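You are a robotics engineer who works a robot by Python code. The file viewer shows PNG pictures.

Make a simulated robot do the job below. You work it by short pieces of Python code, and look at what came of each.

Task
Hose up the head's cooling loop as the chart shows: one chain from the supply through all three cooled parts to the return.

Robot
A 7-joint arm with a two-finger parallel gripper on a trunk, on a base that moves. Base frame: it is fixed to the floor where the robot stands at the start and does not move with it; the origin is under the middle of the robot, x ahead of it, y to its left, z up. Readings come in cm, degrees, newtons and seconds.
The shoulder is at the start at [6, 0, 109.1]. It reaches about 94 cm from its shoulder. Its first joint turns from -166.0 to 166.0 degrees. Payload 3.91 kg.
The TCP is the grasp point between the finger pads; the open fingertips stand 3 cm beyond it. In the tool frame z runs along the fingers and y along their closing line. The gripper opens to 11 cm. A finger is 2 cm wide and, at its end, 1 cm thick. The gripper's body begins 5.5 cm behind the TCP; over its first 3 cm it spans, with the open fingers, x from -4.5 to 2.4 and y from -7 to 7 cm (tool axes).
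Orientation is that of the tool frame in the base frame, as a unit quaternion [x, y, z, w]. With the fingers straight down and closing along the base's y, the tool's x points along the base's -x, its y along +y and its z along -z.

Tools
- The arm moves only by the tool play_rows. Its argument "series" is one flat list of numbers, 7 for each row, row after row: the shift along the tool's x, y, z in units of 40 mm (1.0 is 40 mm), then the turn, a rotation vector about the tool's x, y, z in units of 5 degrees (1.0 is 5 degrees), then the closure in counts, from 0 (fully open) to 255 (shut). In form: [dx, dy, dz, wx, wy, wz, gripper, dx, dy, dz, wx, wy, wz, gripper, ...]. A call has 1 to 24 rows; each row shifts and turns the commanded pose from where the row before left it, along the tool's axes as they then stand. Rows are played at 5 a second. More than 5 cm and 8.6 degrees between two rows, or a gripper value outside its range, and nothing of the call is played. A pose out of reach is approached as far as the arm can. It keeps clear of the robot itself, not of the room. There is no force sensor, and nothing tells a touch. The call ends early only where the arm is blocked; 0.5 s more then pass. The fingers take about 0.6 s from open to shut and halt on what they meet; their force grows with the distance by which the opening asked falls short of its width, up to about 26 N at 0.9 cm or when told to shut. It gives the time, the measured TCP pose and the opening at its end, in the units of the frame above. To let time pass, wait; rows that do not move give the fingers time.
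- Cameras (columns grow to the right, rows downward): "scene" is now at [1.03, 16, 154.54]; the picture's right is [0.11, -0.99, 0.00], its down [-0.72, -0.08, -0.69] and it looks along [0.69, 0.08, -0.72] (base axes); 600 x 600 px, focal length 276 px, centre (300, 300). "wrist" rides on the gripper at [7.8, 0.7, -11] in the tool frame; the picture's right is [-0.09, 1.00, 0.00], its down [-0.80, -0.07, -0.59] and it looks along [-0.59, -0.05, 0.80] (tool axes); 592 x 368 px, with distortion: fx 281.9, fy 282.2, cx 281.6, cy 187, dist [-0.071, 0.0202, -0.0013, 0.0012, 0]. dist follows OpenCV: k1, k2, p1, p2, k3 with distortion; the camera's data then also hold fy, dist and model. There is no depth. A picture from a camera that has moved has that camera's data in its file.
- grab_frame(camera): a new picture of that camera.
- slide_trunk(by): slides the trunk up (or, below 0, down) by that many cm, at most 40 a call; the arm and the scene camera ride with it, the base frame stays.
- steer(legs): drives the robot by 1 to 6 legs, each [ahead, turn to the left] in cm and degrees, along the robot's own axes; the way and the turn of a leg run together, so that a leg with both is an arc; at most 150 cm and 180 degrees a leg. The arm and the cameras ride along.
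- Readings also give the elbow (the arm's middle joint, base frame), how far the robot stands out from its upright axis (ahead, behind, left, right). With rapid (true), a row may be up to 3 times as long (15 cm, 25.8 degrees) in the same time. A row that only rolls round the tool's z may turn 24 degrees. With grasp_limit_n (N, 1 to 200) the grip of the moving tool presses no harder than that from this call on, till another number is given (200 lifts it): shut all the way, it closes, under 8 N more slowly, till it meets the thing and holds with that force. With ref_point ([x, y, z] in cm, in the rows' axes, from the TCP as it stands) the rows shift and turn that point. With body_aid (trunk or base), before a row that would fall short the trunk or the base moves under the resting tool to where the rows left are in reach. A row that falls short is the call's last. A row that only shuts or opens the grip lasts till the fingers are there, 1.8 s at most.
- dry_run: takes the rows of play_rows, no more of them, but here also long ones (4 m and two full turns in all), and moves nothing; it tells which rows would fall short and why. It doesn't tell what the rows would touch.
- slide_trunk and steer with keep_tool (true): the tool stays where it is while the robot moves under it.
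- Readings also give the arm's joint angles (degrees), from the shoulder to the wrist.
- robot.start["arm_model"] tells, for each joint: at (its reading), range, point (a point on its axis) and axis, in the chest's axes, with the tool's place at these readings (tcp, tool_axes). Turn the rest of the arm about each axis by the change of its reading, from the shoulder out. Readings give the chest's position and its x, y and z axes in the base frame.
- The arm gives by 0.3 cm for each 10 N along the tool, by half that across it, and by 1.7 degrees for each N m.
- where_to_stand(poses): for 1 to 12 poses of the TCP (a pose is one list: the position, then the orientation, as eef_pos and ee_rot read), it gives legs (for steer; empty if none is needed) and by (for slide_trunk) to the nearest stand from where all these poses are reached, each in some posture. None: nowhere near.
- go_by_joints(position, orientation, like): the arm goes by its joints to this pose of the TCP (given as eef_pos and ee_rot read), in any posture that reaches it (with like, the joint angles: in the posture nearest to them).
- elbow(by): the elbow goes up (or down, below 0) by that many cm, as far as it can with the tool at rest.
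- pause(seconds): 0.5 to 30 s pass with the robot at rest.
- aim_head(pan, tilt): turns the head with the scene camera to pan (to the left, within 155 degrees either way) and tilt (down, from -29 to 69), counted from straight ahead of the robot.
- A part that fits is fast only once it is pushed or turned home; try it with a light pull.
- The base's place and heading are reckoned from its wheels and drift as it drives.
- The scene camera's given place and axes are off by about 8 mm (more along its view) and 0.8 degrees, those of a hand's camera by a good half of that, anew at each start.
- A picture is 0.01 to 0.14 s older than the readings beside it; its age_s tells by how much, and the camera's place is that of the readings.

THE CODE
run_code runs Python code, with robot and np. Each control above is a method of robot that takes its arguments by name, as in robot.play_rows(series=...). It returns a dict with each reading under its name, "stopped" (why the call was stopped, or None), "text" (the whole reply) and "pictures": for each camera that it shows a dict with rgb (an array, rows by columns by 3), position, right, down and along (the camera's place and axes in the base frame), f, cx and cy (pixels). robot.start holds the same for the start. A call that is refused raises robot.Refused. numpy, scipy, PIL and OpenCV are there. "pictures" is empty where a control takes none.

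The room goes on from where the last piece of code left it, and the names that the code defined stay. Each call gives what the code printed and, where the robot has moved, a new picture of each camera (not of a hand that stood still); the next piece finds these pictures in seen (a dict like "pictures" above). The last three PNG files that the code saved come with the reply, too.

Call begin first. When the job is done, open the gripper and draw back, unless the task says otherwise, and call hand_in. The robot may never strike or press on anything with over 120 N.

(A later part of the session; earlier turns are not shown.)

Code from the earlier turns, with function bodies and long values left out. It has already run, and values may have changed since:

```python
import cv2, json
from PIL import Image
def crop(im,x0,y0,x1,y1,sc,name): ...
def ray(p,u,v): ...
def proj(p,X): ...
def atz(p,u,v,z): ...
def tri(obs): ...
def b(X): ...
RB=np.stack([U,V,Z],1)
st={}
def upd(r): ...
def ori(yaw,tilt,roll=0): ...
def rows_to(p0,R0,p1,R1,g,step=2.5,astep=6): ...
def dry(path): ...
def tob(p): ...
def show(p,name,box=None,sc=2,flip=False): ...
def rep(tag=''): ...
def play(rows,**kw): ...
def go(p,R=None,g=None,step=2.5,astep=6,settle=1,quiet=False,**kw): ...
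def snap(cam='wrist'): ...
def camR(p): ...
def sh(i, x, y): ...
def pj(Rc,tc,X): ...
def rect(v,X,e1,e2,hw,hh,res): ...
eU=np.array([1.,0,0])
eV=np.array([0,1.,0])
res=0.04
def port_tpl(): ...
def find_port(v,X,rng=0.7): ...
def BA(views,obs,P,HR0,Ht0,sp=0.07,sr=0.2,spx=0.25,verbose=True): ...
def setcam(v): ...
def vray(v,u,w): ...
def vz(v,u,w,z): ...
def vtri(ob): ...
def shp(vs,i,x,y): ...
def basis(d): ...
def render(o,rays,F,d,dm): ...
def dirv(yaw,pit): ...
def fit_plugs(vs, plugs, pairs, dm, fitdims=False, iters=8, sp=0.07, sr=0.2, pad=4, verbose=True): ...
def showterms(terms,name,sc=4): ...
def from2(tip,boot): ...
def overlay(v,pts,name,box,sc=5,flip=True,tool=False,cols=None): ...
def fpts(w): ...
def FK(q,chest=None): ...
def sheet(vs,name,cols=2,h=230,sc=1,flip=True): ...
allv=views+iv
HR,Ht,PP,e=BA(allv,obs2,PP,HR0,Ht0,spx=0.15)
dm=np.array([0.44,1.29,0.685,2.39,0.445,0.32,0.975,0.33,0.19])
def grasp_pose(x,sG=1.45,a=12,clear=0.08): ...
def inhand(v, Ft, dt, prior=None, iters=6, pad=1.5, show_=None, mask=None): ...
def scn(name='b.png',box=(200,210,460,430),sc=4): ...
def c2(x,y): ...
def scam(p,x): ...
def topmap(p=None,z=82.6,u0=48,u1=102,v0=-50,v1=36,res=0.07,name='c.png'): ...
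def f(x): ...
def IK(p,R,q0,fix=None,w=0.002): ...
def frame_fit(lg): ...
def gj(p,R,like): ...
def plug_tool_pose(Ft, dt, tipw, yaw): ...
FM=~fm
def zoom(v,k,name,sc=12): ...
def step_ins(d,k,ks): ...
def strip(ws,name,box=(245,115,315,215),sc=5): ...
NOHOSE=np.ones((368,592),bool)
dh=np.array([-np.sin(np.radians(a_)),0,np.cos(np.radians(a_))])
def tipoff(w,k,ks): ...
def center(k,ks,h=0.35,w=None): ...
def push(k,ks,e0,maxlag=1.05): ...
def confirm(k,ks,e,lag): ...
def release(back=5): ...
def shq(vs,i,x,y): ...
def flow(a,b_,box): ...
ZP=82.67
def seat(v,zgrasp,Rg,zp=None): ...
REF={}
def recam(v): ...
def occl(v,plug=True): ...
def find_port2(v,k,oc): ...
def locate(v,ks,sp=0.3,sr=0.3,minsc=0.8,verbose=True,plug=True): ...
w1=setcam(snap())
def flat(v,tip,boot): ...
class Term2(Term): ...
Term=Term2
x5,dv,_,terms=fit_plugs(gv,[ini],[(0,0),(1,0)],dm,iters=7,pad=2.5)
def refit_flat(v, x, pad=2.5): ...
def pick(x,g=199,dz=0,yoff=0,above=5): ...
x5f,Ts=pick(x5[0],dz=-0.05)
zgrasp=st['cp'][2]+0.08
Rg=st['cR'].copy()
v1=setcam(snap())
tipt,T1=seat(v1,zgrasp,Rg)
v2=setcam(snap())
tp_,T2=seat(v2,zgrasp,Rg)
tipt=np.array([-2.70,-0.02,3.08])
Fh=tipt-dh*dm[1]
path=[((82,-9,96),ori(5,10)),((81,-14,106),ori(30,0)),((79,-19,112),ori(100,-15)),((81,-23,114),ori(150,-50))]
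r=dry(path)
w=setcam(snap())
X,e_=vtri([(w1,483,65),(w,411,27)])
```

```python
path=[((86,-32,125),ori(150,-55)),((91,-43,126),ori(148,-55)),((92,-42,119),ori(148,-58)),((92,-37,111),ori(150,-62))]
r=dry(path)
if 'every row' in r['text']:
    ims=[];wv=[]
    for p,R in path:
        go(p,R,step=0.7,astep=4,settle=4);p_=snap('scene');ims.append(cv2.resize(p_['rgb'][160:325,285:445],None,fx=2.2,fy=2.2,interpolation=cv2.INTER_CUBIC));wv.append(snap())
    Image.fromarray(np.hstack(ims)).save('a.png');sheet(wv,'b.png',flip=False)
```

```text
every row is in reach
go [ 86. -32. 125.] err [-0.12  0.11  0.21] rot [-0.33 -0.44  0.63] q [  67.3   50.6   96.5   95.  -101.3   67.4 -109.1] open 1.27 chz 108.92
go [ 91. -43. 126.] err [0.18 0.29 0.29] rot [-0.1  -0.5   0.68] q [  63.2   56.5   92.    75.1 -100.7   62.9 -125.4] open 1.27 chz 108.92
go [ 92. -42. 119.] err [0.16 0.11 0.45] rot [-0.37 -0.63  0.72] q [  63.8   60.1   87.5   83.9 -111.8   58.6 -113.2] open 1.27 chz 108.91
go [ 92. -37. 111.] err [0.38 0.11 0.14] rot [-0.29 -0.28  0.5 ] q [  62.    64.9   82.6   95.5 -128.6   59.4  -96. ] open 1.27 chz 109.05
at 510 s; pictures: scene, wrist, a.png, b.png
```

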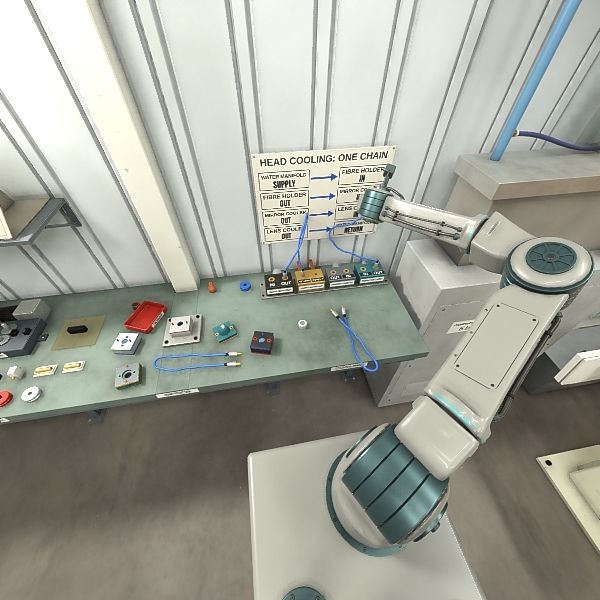

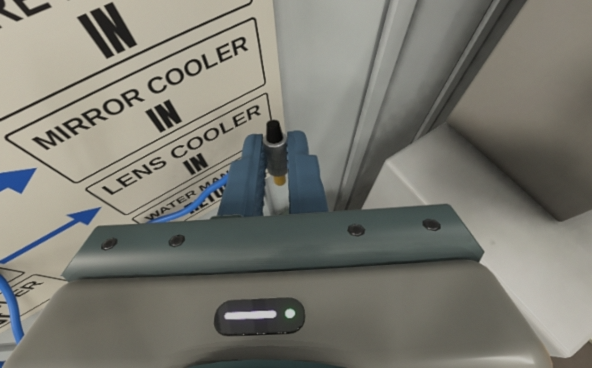

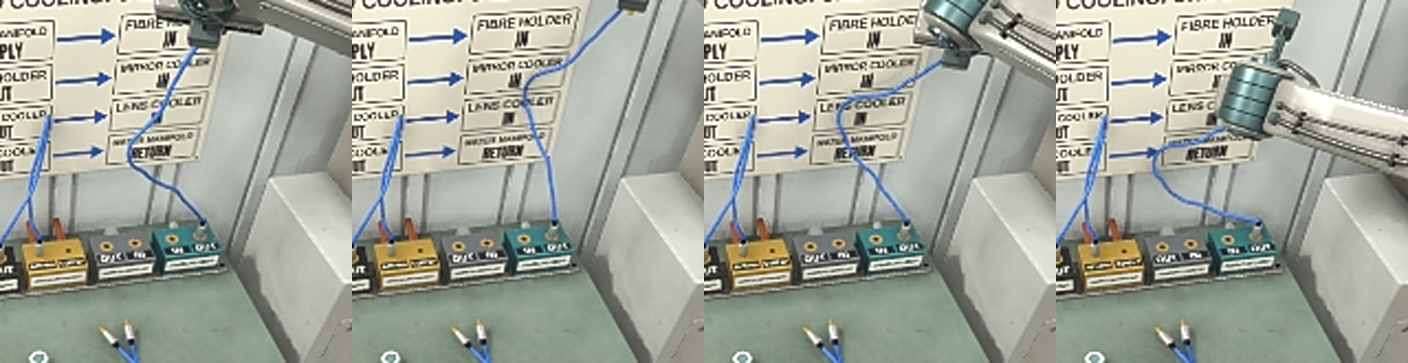

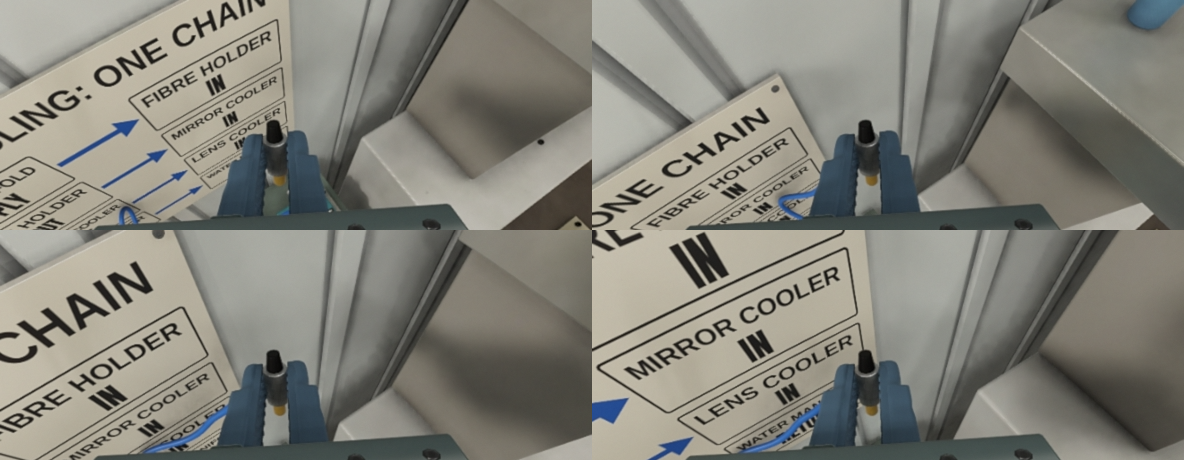

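```python
ims=[];wv=[]
for p,R in [((92,-34,104),ori(152,-68)),((91.5,-31,98),ori(155,-74)),((90,-29,94.5),ori(157,-78))]:
    go(p,R,step=0.6,astep=3,settle=4);p_=snap('scene');ims.append(cv2.resize(p_['rgb'][190:335,275:425],None,fx=3,fy=3,interpolation=cv2.INTER_CUBIC));wv.append(snap())
Image.fromarray(np.hstack(ims)).save('a.png');sheet(wv,'b.png',flip=False,h=300)
```

```text
go [ 92. -34. 104.] err [0.3  0.15 0.25] rot [-0.55 -0.25  0.44] q [  60.    71.1   77.1  102.3 -147.3   62.6  -82.9] open 1.27 chz 108.73
go [ 91.5 -31.   98. ] err [ 0.45 -0.09  0.23] rot [-0.35 -0.46  0.86] q [  56.9   75.3   68.7  105.9 -164.    65.2  -70.4] open 1.27 chz 109.1
go [ 90.  -29.   94.5] err [0.51 0.03 0.1 ] rot [-0.22 -0.61  0.72] q [   1.6   50.9   -9.8  109.2 -164.1   57.1    2. ] open 1.27 chz 108.9
at 520 s; pictures: scene, wrist, a.png, b.png
```

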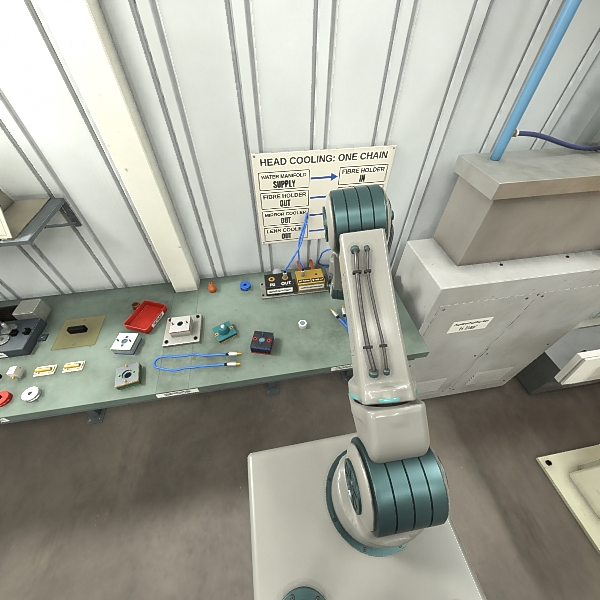

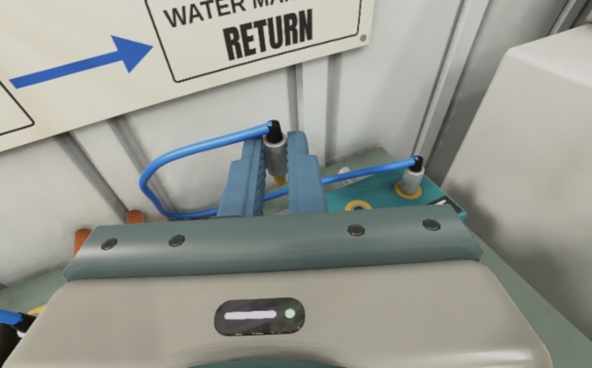

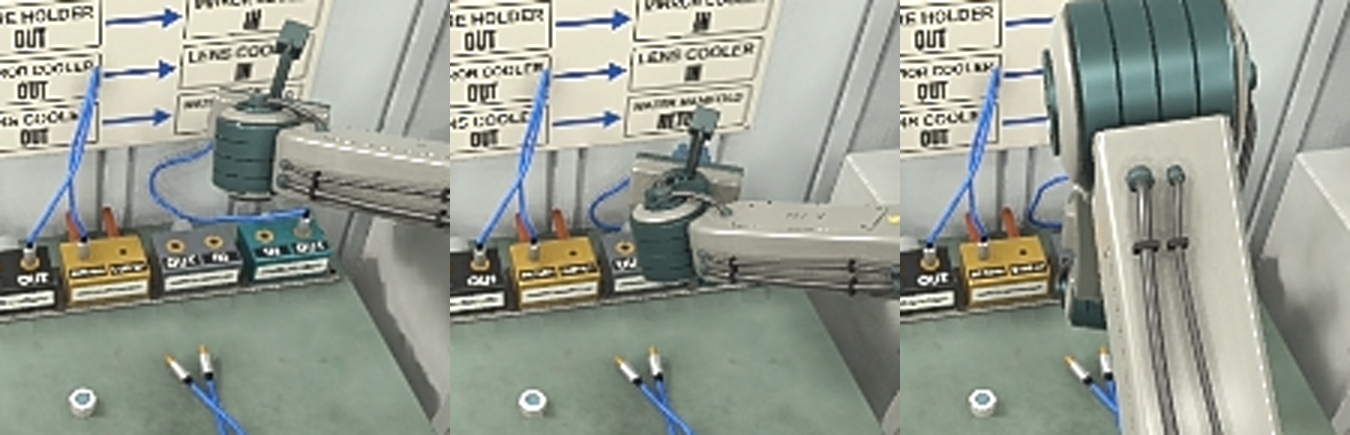

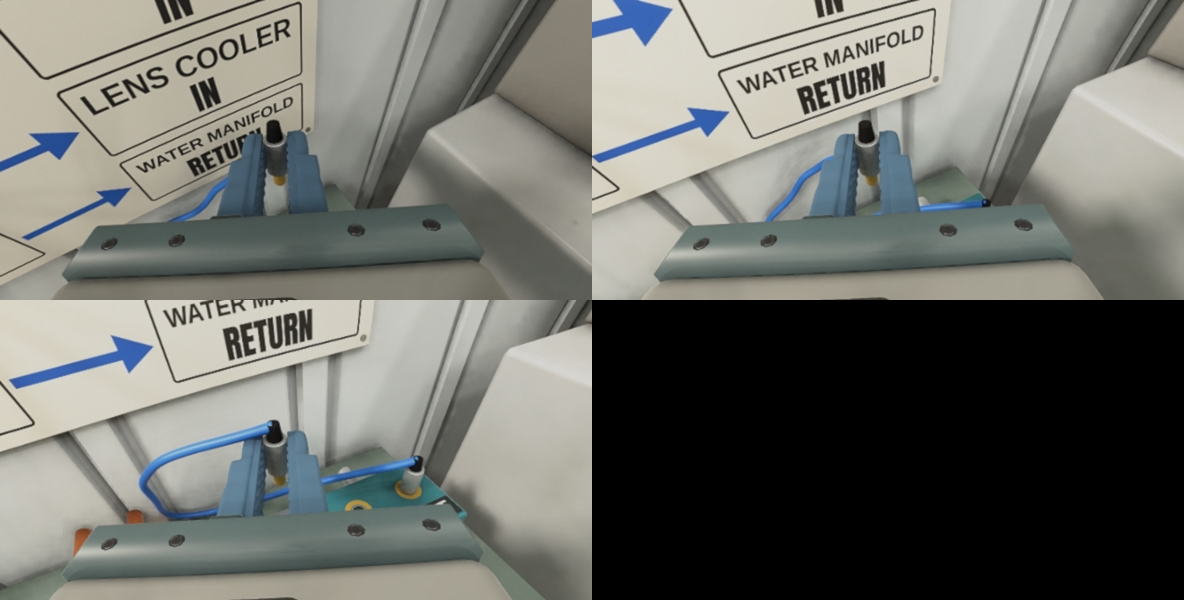

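```python
ph,Rh=plug_tool_pose(Fh,dh,PP[5]+[0,0,1.5],154)
go(ph+[-0.4,0,0],Rh,step=.5,astep=2,settle=3)
w1=setcam(snap());ks=[3,4,5,6]
Rt,pt=locate(w1,ks,sr=0.6);print(pt+Rt@tipt-PP[5])
F_,d_,T=inhand(w1,Fh,dh,pad=2.5,mask=FM&NOHOSE,prior=[1,1,.02,.3,.02])
w2,e=center(5,ks,h=0.45,w=w1);locate(w2,ks)
zoom(w2,5,'b.png',8)
```

```text
go [ 88.37 -27.91  91.72] err [0.12 0.   0.16] rot [-0.26 -0.49  0.72] q [  -0.3   53.8   -9.1  111.1 -158.6   61.6    1.4] open 1.27 chz 108.9
loc [(5, 0.97, 0.57), (6, 0.99, 1.0)] dev [ 0.12   0.141  0.081 -0.161  0.001  0.324] res px 0.02
[-0.274  0.144  1.584]
inhand F [-1.45  -0.042  2.802] tip [-2.707 -0.062  3.093] a 76.94 side -0.88 sd [0.02  0.016 0.019 0.007 0.009] rms 10.3
centre [ 0.075 -0.043  0.449]
loc [(5, 0.96, 0.43), (6, 0.99, 1.0)] dev [ 0.206  0.1    0.079 -0.139 -0.001  0.216] res px 0.07
at 523 s; pictures: scene, wrist, b.png
```

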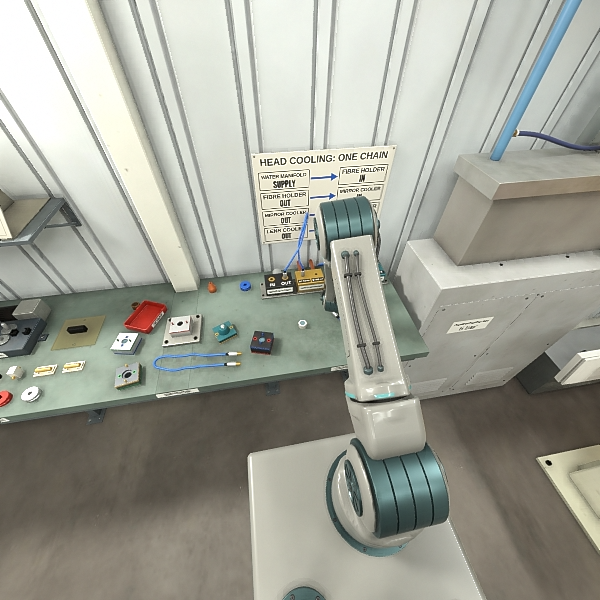

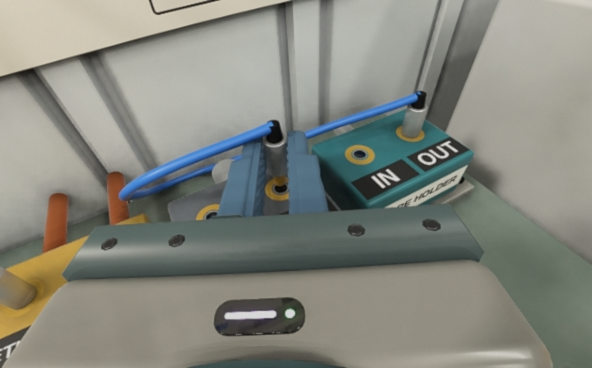

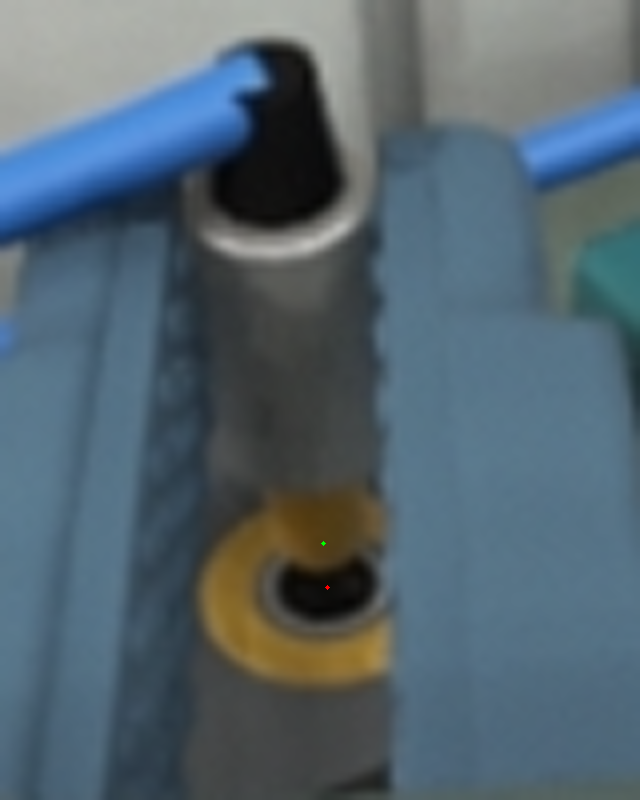

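```python
PP=np.vstack([PP[:8],PP[:8]+[-2.8,0,0]])
for k in range(8,16):
    ps=[]
    for v in allv[:10]:
        uv=pj(v['Rc'],v['tc'],PP[k])[0]
        if np.linalg.norm(v['tc']-PP[k])<26 and 40<uv[0]<550 and 28<uv[1]<190 and not(uv[1]>100 and (100<uv[0]<215 or 340<uv[0]<470)):
            im=rect(v,PP[k],-eV,-eU,2.0,2.0,res).astype(np.float32);ps.append((im-im[25:75,15:85].mean())/im[25:75,15:85].std()*40+100)
    print(k,len(ps));REF[k]=np.median(ps,0).astype(np.float32)
Image.fromarray(np.clip(np.hstack([REF[k] for k in range(8,16)]),0,255).astype(np.uint8)).save('c.png')
ks=[3,4,6,11,12,14,15]
Rt,pt=locate(w2,ks+[5],sr=0.5);e=pt+Rt@tipt-PP[5];print(e)
if np.hypot(*e[:2])>0.07: w2,e=center(5,ks+[5],h=0.4,w=w2)
ws,e,lag=push(5,ks,e);strip(ws[-5:],'a.png',sc=4)
if e[2]<-1.15:
    ok,ws=confirm(5,ks,e,lag);strip(ws,'b.png',sc=4)
```

```text
8 1
9 3
10 5
11 5
12 4
13 5
14 4
15 1
loc [(6, 0.99, 1.0), (14, 0.99, 1.0), (15, 0.98, 1.0), (5, 0.96, 0.42)] dev [ 0.207  0.061 -0.01  -0.283 -0.301  0.53 ] res px 0.20
[ 0.099 -0.078  0.374]
centre [0.04  0.056 0.475]
tip [ 0.047 -0.04  -0.21 ] cmdz -0.33 lag 0.04 1.27
tip [ 0.039 -0.034 -0.328] cmdz -0.58 lag 0.17 1.27
tip [ 0.023 -0.022 -0.648] cmdz -0.83 lag 0.10 1.27
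tip [ 0.019 -0.021 -0.72 ] cmdz -1.08 lag 0.28 1.27
tip [ 0.013 -0.019 -0.808] cmdz -1.33 lag 0.44 1.27
tip [ 0.013 -0.018 -0.876] cmdz -1.58 lag 0.62 1.27
tip [ 0.015 -0.017 -1.214] cmdz -1.83 lag 0.54 1.27
tip [ 0.02  -0.018 -1.322] cmdz -2.08 lag 0.68 1.27
tip [ 0.01  -0.016 -1.313] cmdz -2.20
tip [ 0.021 -0.018 -1.32 ] cmdz -1.40
tip [ 0.025 -0.019 -1.248] cmdz -1.10
tip [ 0.017 -0.017 -1.191] cmdz -1.38
CHECK
at 533 s; pictures: scene, wrist, c.png, a.png, b.png
```

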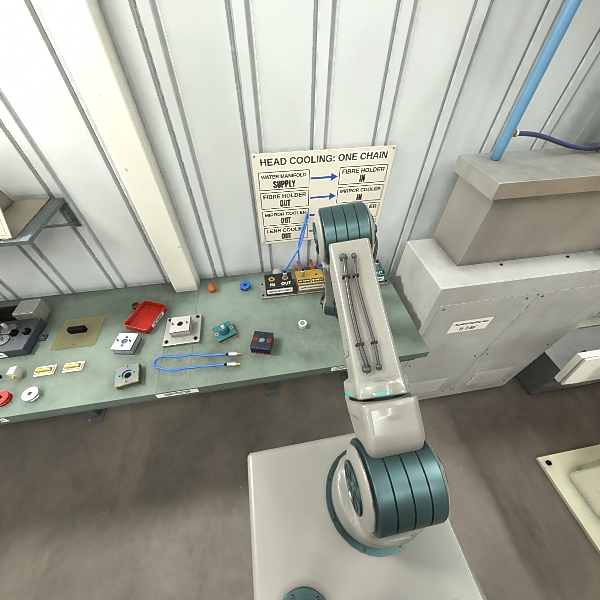

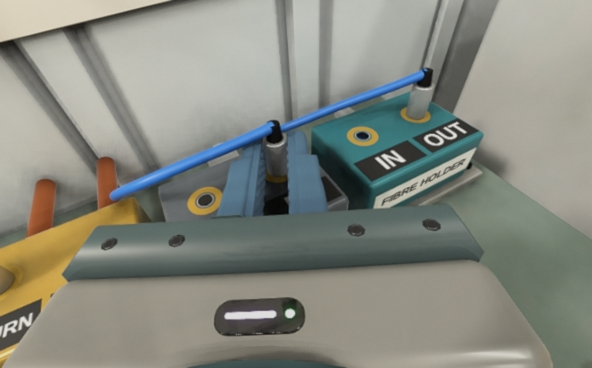

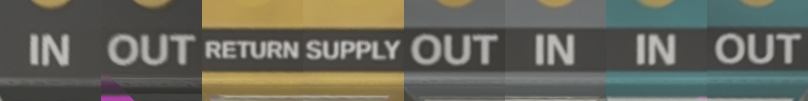

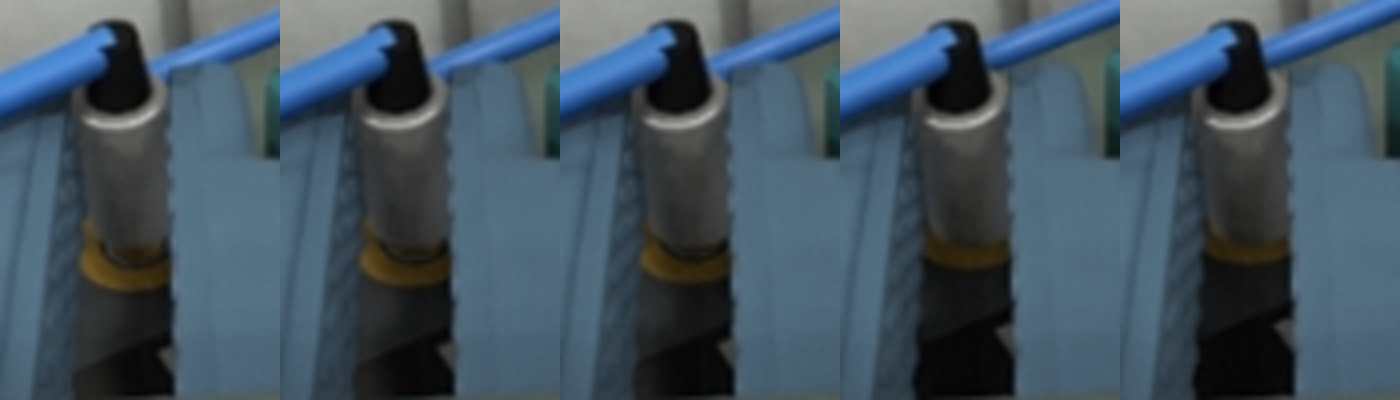

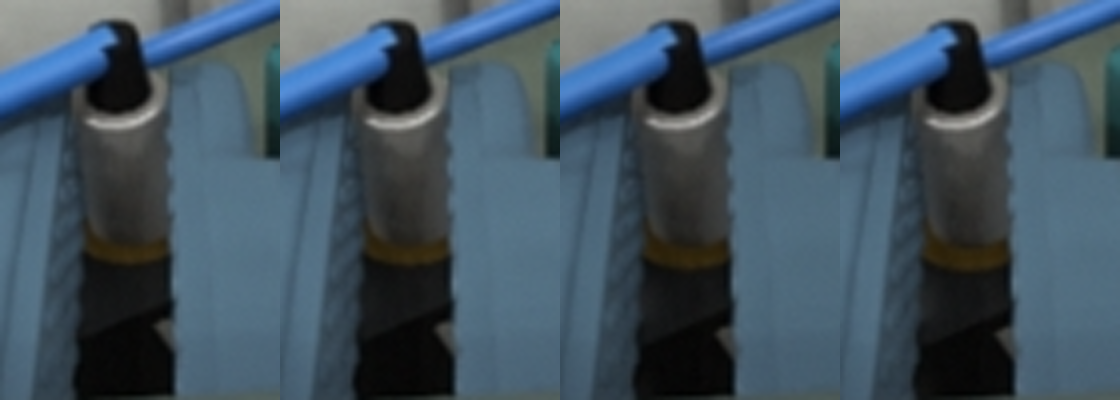

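```python
def probe(k,ks,steps):
    ws=[]
    for dz,n in steps:
        go(st['cp']+[0,0,dz],step=.25,settle=n,quiet=True)
        w=setcam(snap());e2=tipoff(w,k,ks);c=w['cp']+w['cR']@tipt-PP[k];ws.append(w);print('tip',e2,'cmdz %.2f'%c[2],'meas dz %.2f'%(st['p'][2]-st['cp'][2]),st['r']['chest position'][2])
    return ws
ws=probe(5,ks,[(0,5),(-0.5,3),(-0.35,5),(0.8,5),(0.25,5),(0,8),(-0.25,5),(0,5)])
strip(ws,'a.png',box=(255,150,300,205),sc=4)
```

```text
tip [ 0.016 -0.017 -1.192] cmdz -1.38 meas dz 0.32 108.89
tip [ 0.015 -0.017 -1.197] cmdz -1.88 meas dz 0.76 108.96
tip [ 0.013 -0.019 -1.317] cmdz -2.23 meas dz 0.88 108.89
tip [ 0.023 -0.021 -1.323] cmdz -1.43 meas dz 0.14 108.96
tip [ 0.028 -0.022 -1.183] cmdz -1.18 meas dz 0.05 108.96
tip [ 0.028 -0.021 -1.169] cmdz -1.18 meas dz 0.06 108.96
tip [ 0.021 -0.019 -1.166] cmdz -1.43 meas dz 0.28 108.97
tip [ 0.019 -0.018 -1.166] cmdz -1.43 meas dz 0.28 108.97
at 546 s; pictures: scene, wrist, a.png
```

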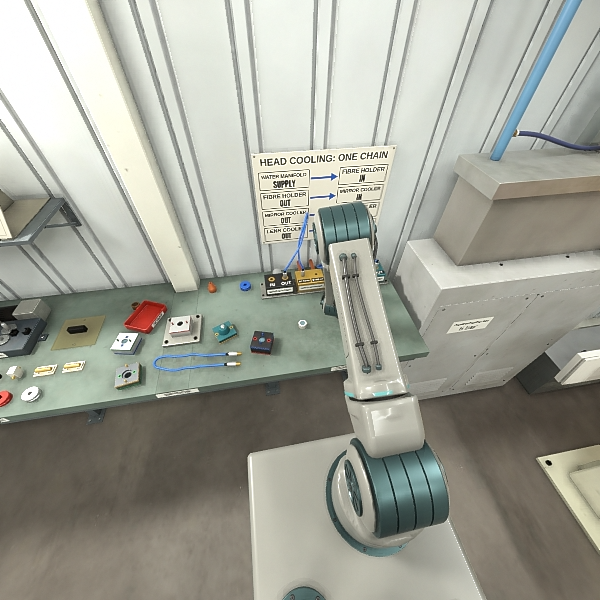

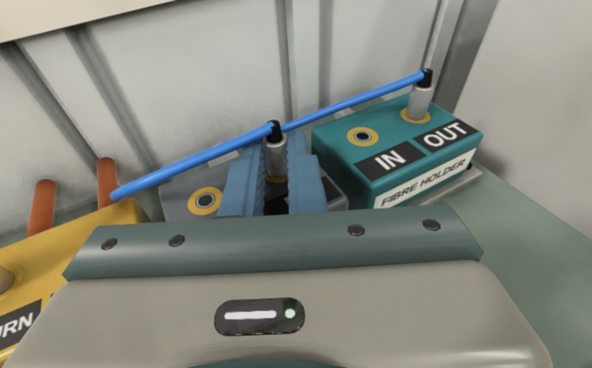

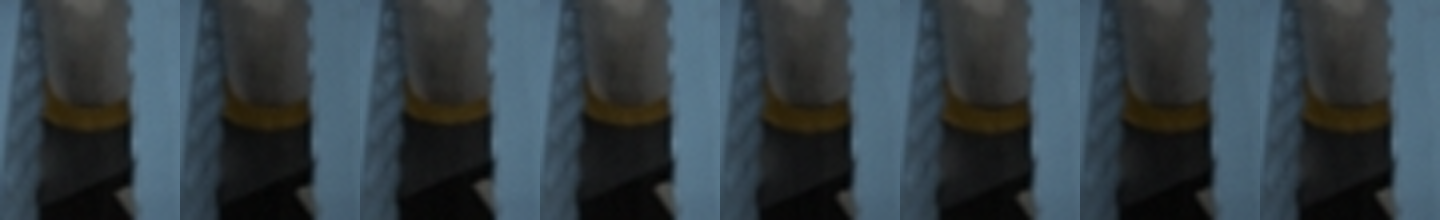

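```python
ws=probe(5,ks,[(0.3,5),(0.15,6),(0.15,6),(0,8)])
strip(ws,'a.png',box=(255,150,300,205),sc=6)
```

```text
tip [ 0.022 -0.02  -1.166] cmdz -1.13 meas dz 0.00 108.96
tip [ 0.022 -0.02  -1.164] cmdz -0.98 meas dz -0.14 108.88
tip [ 0.02  -0.02  -1.146] cmdz -0.83 meas dz -0.26 108.88
tip [ 0.02  -0.02  -1.146] cmdz -0.83 meas dz -0.26 108.88
at 552 s; pictures: scene, wrist, a.png
```

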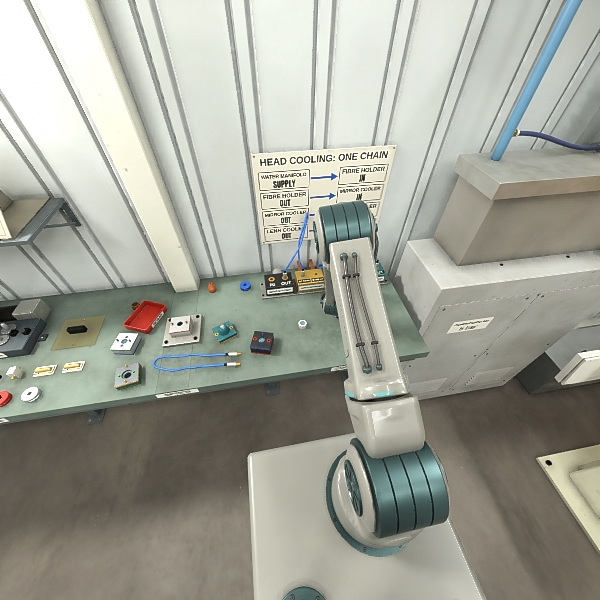

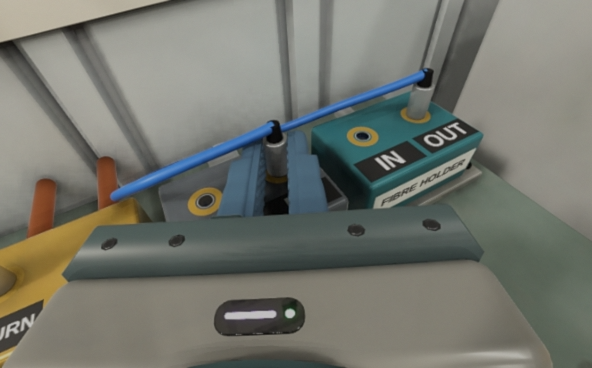

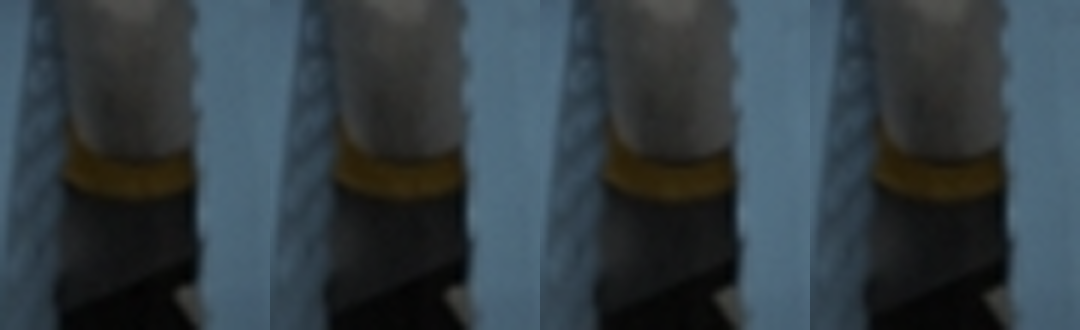

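```python
ws=probe(5,ks,[(-0.6,1),(-0.5,2),(-0.32,5),(0.7,3)])
release(5)
go((79,-24,98),ori(160,-62),step=1.5,settle=2)
w=setcam(snap());show(w,'a.png',(100,30,500,230),3)
```

```text
tip [ 0.013 -0.018 -1.143] cmdz -1.43 meas dz 0.29 109.02
tip [ 0.005 -0.017 -1.252] cmdz -1.93 meas dz 0.60 109.01
tip [ 0.008 -0.017 -1.313] cmdz -2.25 meas dz 0.90 109.01
tip [ 0.014 -0.017 -1.317] cmdz -1.55 meas dz 0.24 108.9
go [ 79. -24.  98.] err [ 0.24 -0.14  0.03] rot [-0.21 -0.37  0.84] q [   4.3   31.    -2.9  130.7 -164.3   44.4   -4. ] open 2.8 chz 108.94
at 562 s; pictures: scene, wrist, a.png
```

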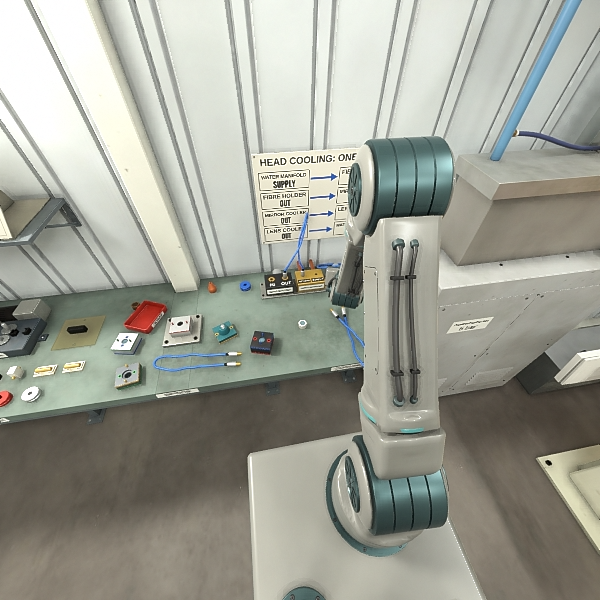

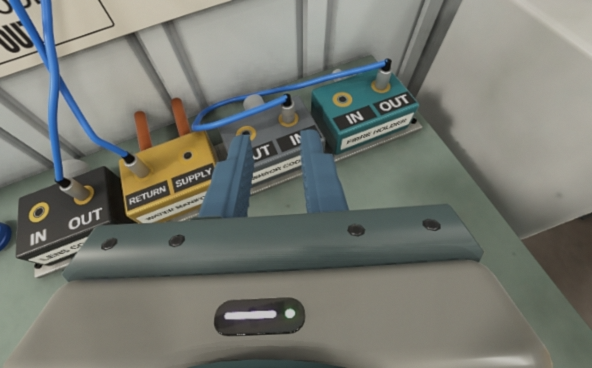

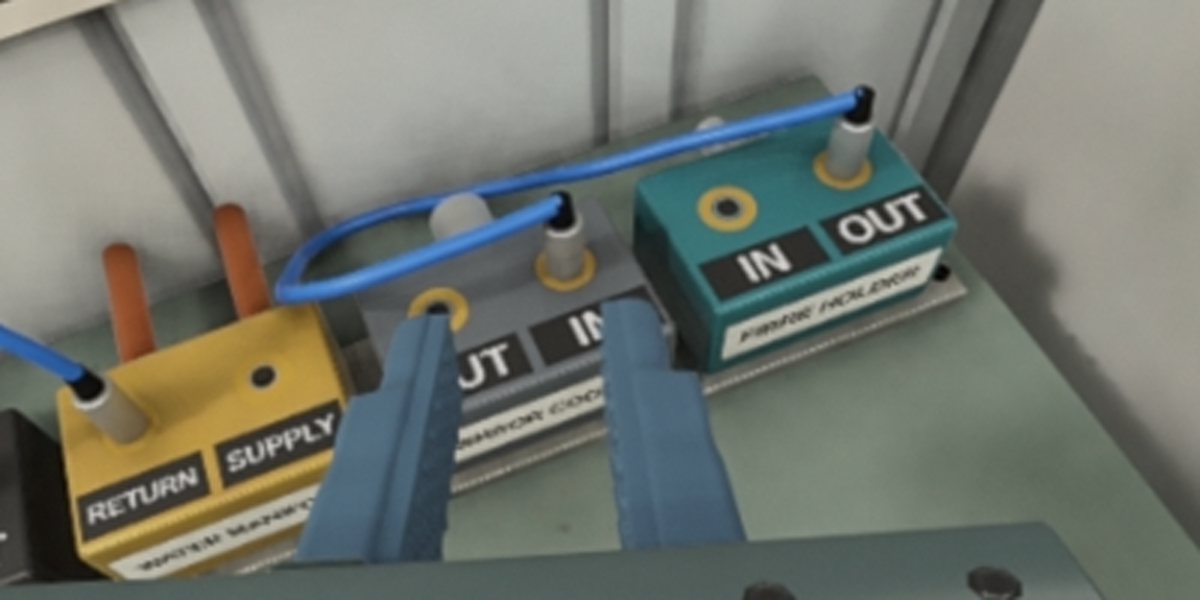

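```python
wB=w;locate(wB,[0,3,6,8,9,10,11,14,15],plug=False)
go((76,-22,99),ori(130,-25),quiet=True)
gv=[]
for p,R in [((75,-22,93),ori(65,5)),((77,-23,93),ori(-10,-5)),((76,-22.5,89.5),ori(25,12))]:
    go(p,R,g=150,step=1.5,settle=2);gv.append(setcam(snap()))
sheet(gv,'a.png',flip=False)
Image.fromarray(rect(gv[1],np.array([73,-25,82.8]),-eV,-eU,10,9,0.025)).save('b.png')
```

```text
loc [(0, 0.99, 1.0), (3, 0.95, 1.0), (6, 0.98, 1.0), (8, 0.95, 1.0), (9, 0.99, 0.57), (10, 0.98, 1.0), (11, 0.98, 1.0), (14, 0.99, 1.0), (15, 0.95, 1.0)] dev [ 0.269 -0.105  0.035 -0.203 -0.149  0.683] res px 0.19
go [ 75. -22.  93.] err [ 0.1   0.01 -0.01] rot [-0.35 -0.46  0.35] q [ 15.8  35.    5.6 105.3   2.3  38.2 -77.7] open 4.55 chz 108.94
go [ 77. -23.  93.] err [0.11 0.02 0.09] rot [-0.51 -0.49  0.29] q [ -2.5  41.  -17.9  95.5  14.6  50.1 -11.1] open 4.55 chz 108.9
go [ 76.  -22.5  89.5] err [ 0.15 -0.06  0.19] rot [-0.4  -0.41  0.42] q [ 14.2  37.3   1.7 109.6  15.   23.8 -50.9] open 4.55 chz 108.9
at 572 s; pictures: scene, wrist, a.png, b.png
```

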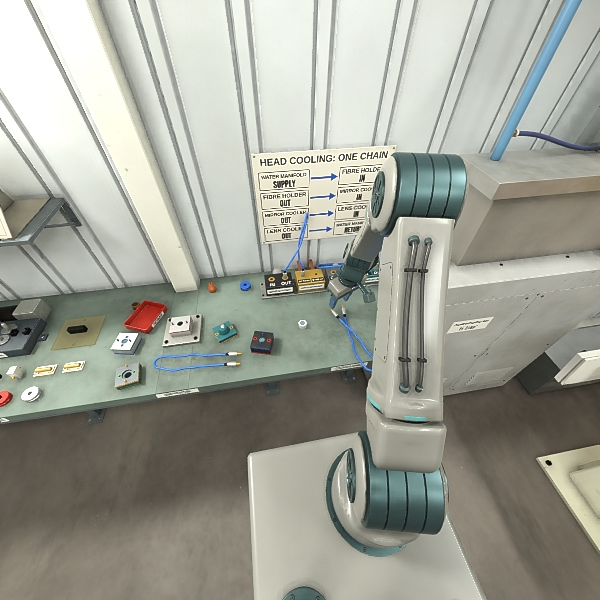

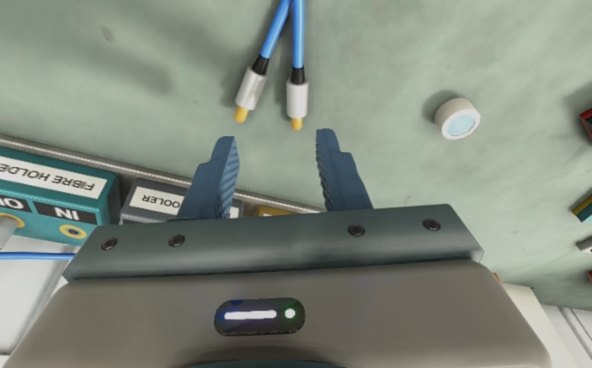

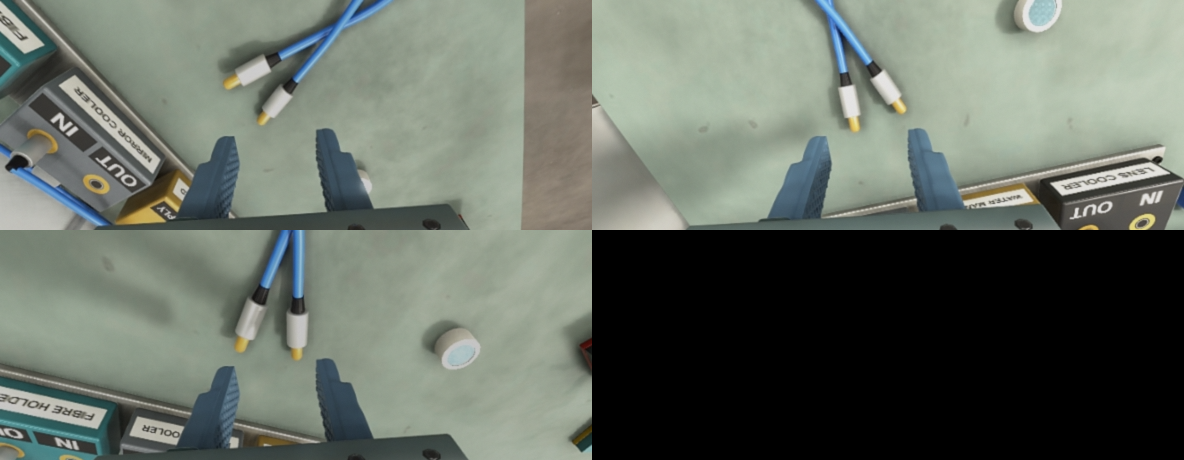

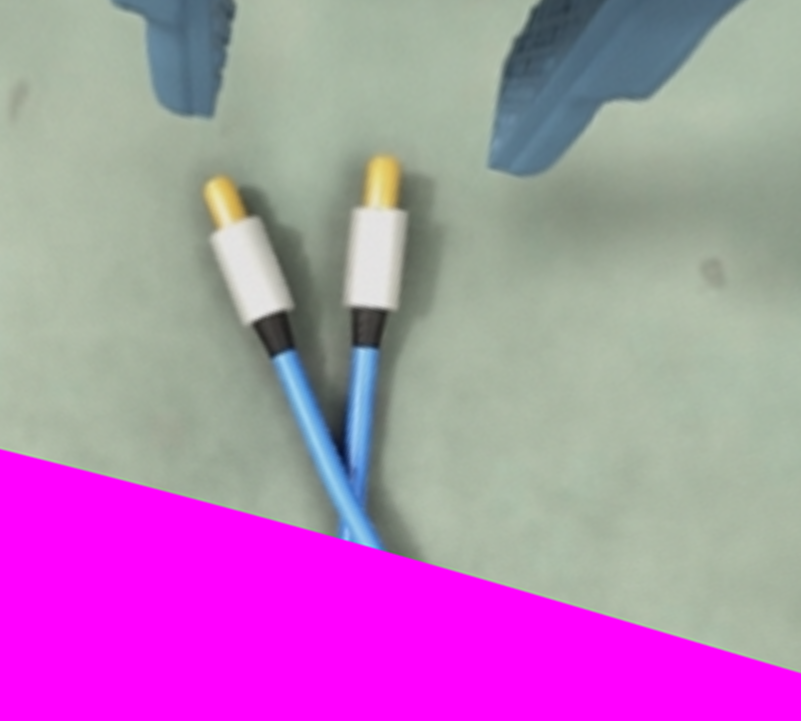

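```python
ini=[flat(gv[2],(297,127),(298,69)),flat(gv[2],(241,118),(263,58))]
xA,dv,_,terms=fit_plugs(gv,ini,[(i,k) for i in range(3) for k in range(2)],dm,iters=6,pad=2.5)
showterms(terms,'b.png',3)
```

```text
plugs
 [[ 76.391 -20.819  82.623  21.539   1.704]
 [ 76.764 -24.424  82.879  -4.476   7.859]] 
sd [0.047 0.046 0.056 0.201 0.375] 
dev [[-0.042  0.035 -0.009  0.031  0.056  0.03 ]
 [ 0.045  0.022 -0.028  0.032 -0.04  -0.027]
 [-0.002 -0.057  0.037 -0.036 -0.02  -0.008]] 
rms [np.float64(4.4), np.float64(4.6), np.float64(4.4), np.float64(5.2), np.float64(3.7), np.float64(5.6)]
at 572 s; pictures: b.png
```

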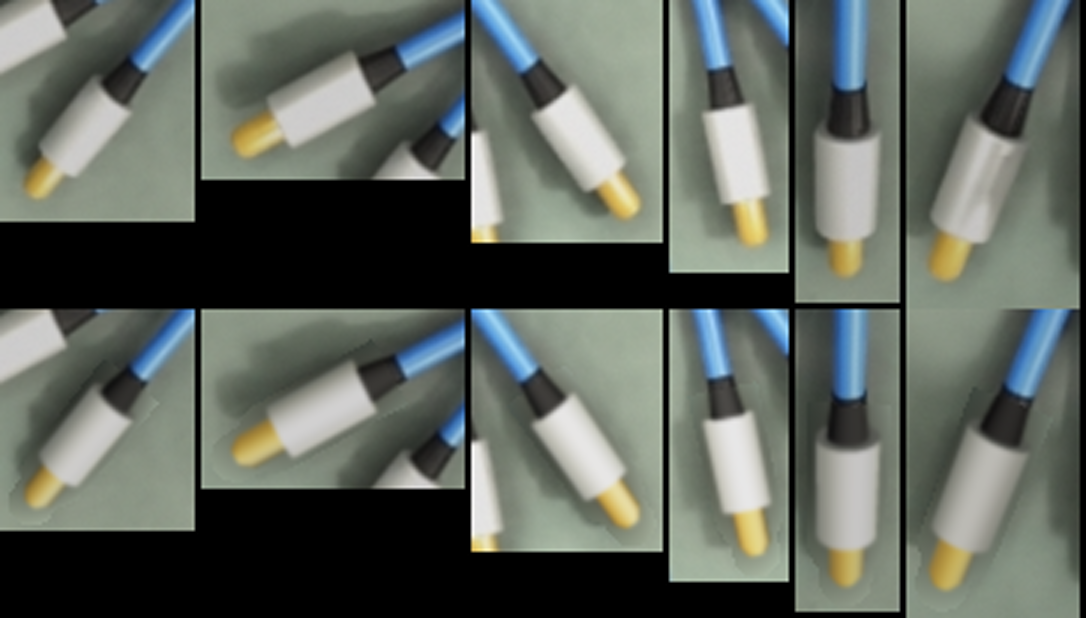

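```python
xa,Ts=pick(xA[0],g=202,dz=-0.05,yoff=0.18,above=3.5)
go(st['cp']-st['cR'][:,1]*0.05,g=255,settle=3);zgrasp=st['cp'][2]+0.06;Rg=st['cR'].copy()
v1=setcam(snap());tipt,T1=seat(v1,zgrasp,Rg)
go(st['cp']+[0,-0.5,4],step=.7,settle=2)
v2=setcam(snap());tp_,T2=seat(v2,zgrasp,Rg);showterms(Ts+[T1,T2],'a.png',5)
```

```text
flat fit [ 76.176 -20.793  82.67   21.264   0.   ] rms 8.6
go [ 74.28 -21.34  85.04] err [ 0.11 -0.14  0.06] rot [-0.39 -0.47  0.39] q [ 13.6  41.    2.6 113.3  16.9  15.6 -48.7] open 2.27 chz 108.9
flat fit [ 76.159 -20.913  82.67   21.748   0.   ] rms 8.6
in tool [-1.37  -0.286  2.717]
go [ 74.3  -21.38  85.04] err [ 0.28 -0.15  0.16] rot [-0.39 -0.47  0.39] q [ 13.8  41.1   2.7 113.3  16.8  15.7 -48.7] open 1.3 chz 108.9
inhand F [-1.485 -0.015  2.88 ] tip [-2.753 -0.015  3.117] a 79.45 side 0.04 sd [0.035 0.012 0.049 0.005 0.006] rms 12.5
tip by geometry [-2.715 -0.011  3.064]
go [ 74.3  -21.88  89.04] err [ 0.11 -0.02  0.15] rot [-0.39 -0.47  0.39] q [ 13.4  36.    1.4 113.7  15.9  20.5 -47.7] open 1.3 chz 108.9
inhand F [-1.439  0.001  2.819] tip [-2.699  0.004  3.096] a 77.63 side 0.14 sd [0.018 0.011 0.029 0.005 0.005] rms 13.7
tip by geometry [-2.67   0.007  3.054]
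at 580 s; pictures: scene, wrist, a.png
```

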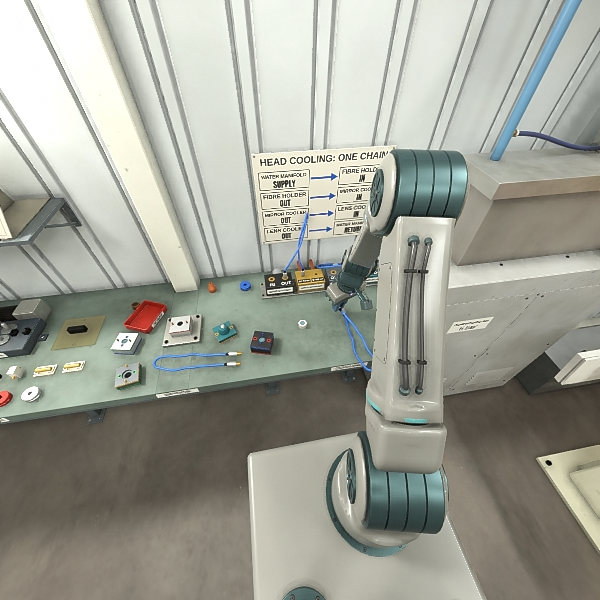

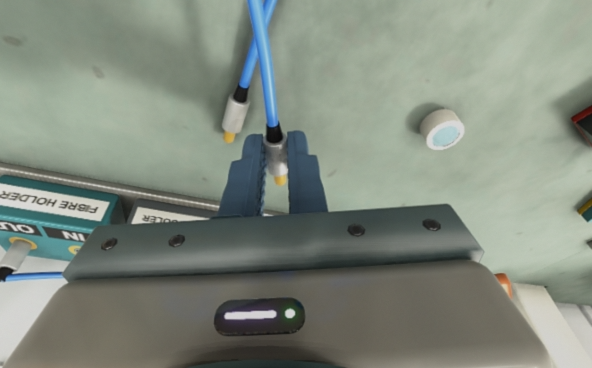

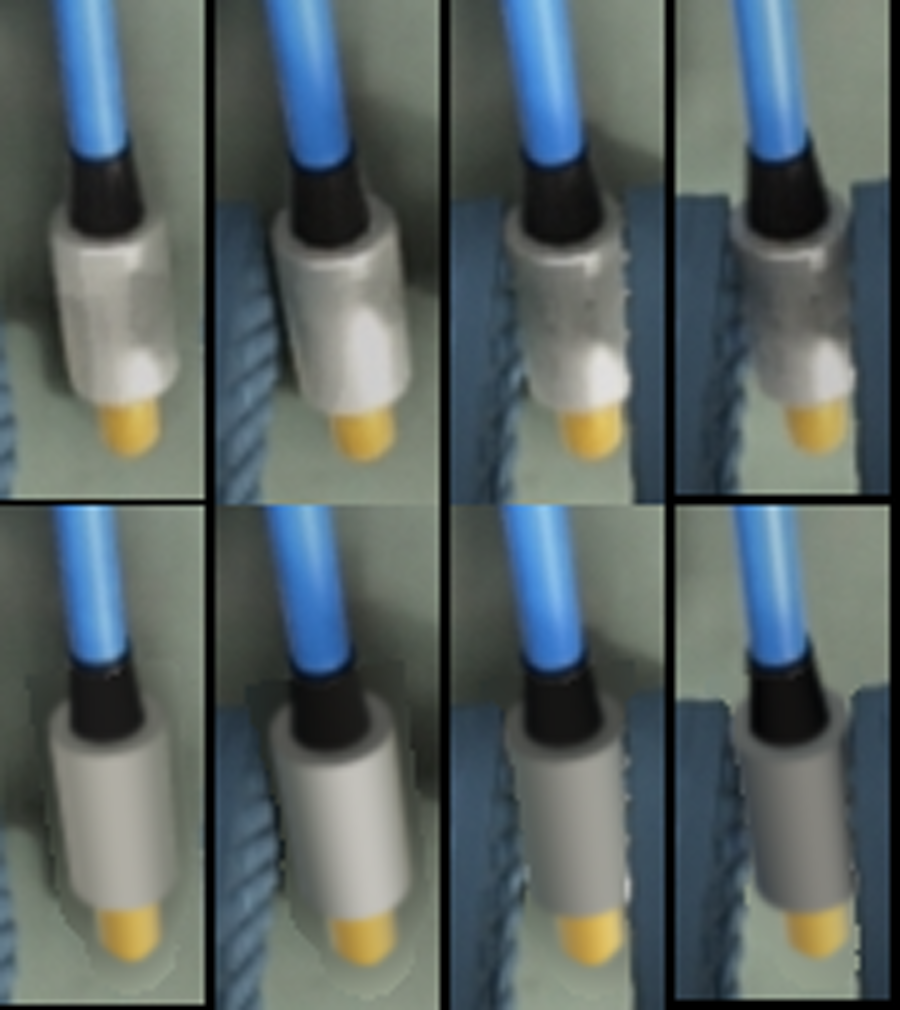

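```python
tipt=np.array([-2.69,-0.01,3.07]);Fh=tipt-dh*dm[1]
go((75,-28,93),ori(25,8),step=.8,astep=3,quiet=True)
r=upd(robot.elbow(by=-5));print(st['q'],RB.T@np.array(r['elbow']))
ims=[];wv=[]
for p,R in [((76,-35,96),ori(50,0)),((80,-37,98),ori(100,-15)),((84,-35,98),ori(140,-50))]:
    go(p,R,step=0.7,astep=3,settle=3);p_=snap('scene');ims.append(cv2.resize(p_['rgb'][240:390,295:445],None,fx=3,fy=3,interpolation=cv2.INTER_CUBIC));wv.append(snap())
Image.fromarray(np.hstack(ims)).save('a.png');sheet(wv,'b.png',flip=False,h=300)
```

```text
[-19.6  47.4 -52.3 105.9  58.   50.2 -87.1] [ 53.465  -6.766 132.79 ]
go [ 76. -35.  96.] err [ 0.19 -0.11  0.25] rot [-0.36 -0.44  0.57] q [ -11.4   49.8  -53.    93.    44.7   59.8 -104.8] open 1.3 chz 108.86
go [ 80. -37.  98.] err [ 0.47 -0.05  0.16] rot [-0.71 -0.42  0.69] q [ -12.1   49.1  -49.    88.    29.4   48.8 -140.3] open 1.3 chz 108.91
go [ 84. -35.  98.] err [ 0.26 -0.05  0.37] rot [-0.16 -0.35  0.17] q [ -17.4   43.   -41.   109.1    4.1   -8.3 -147.9] open 1.3 chz 109.02
at 596 s; pictures: scene, wrist, a.png, b.png
```

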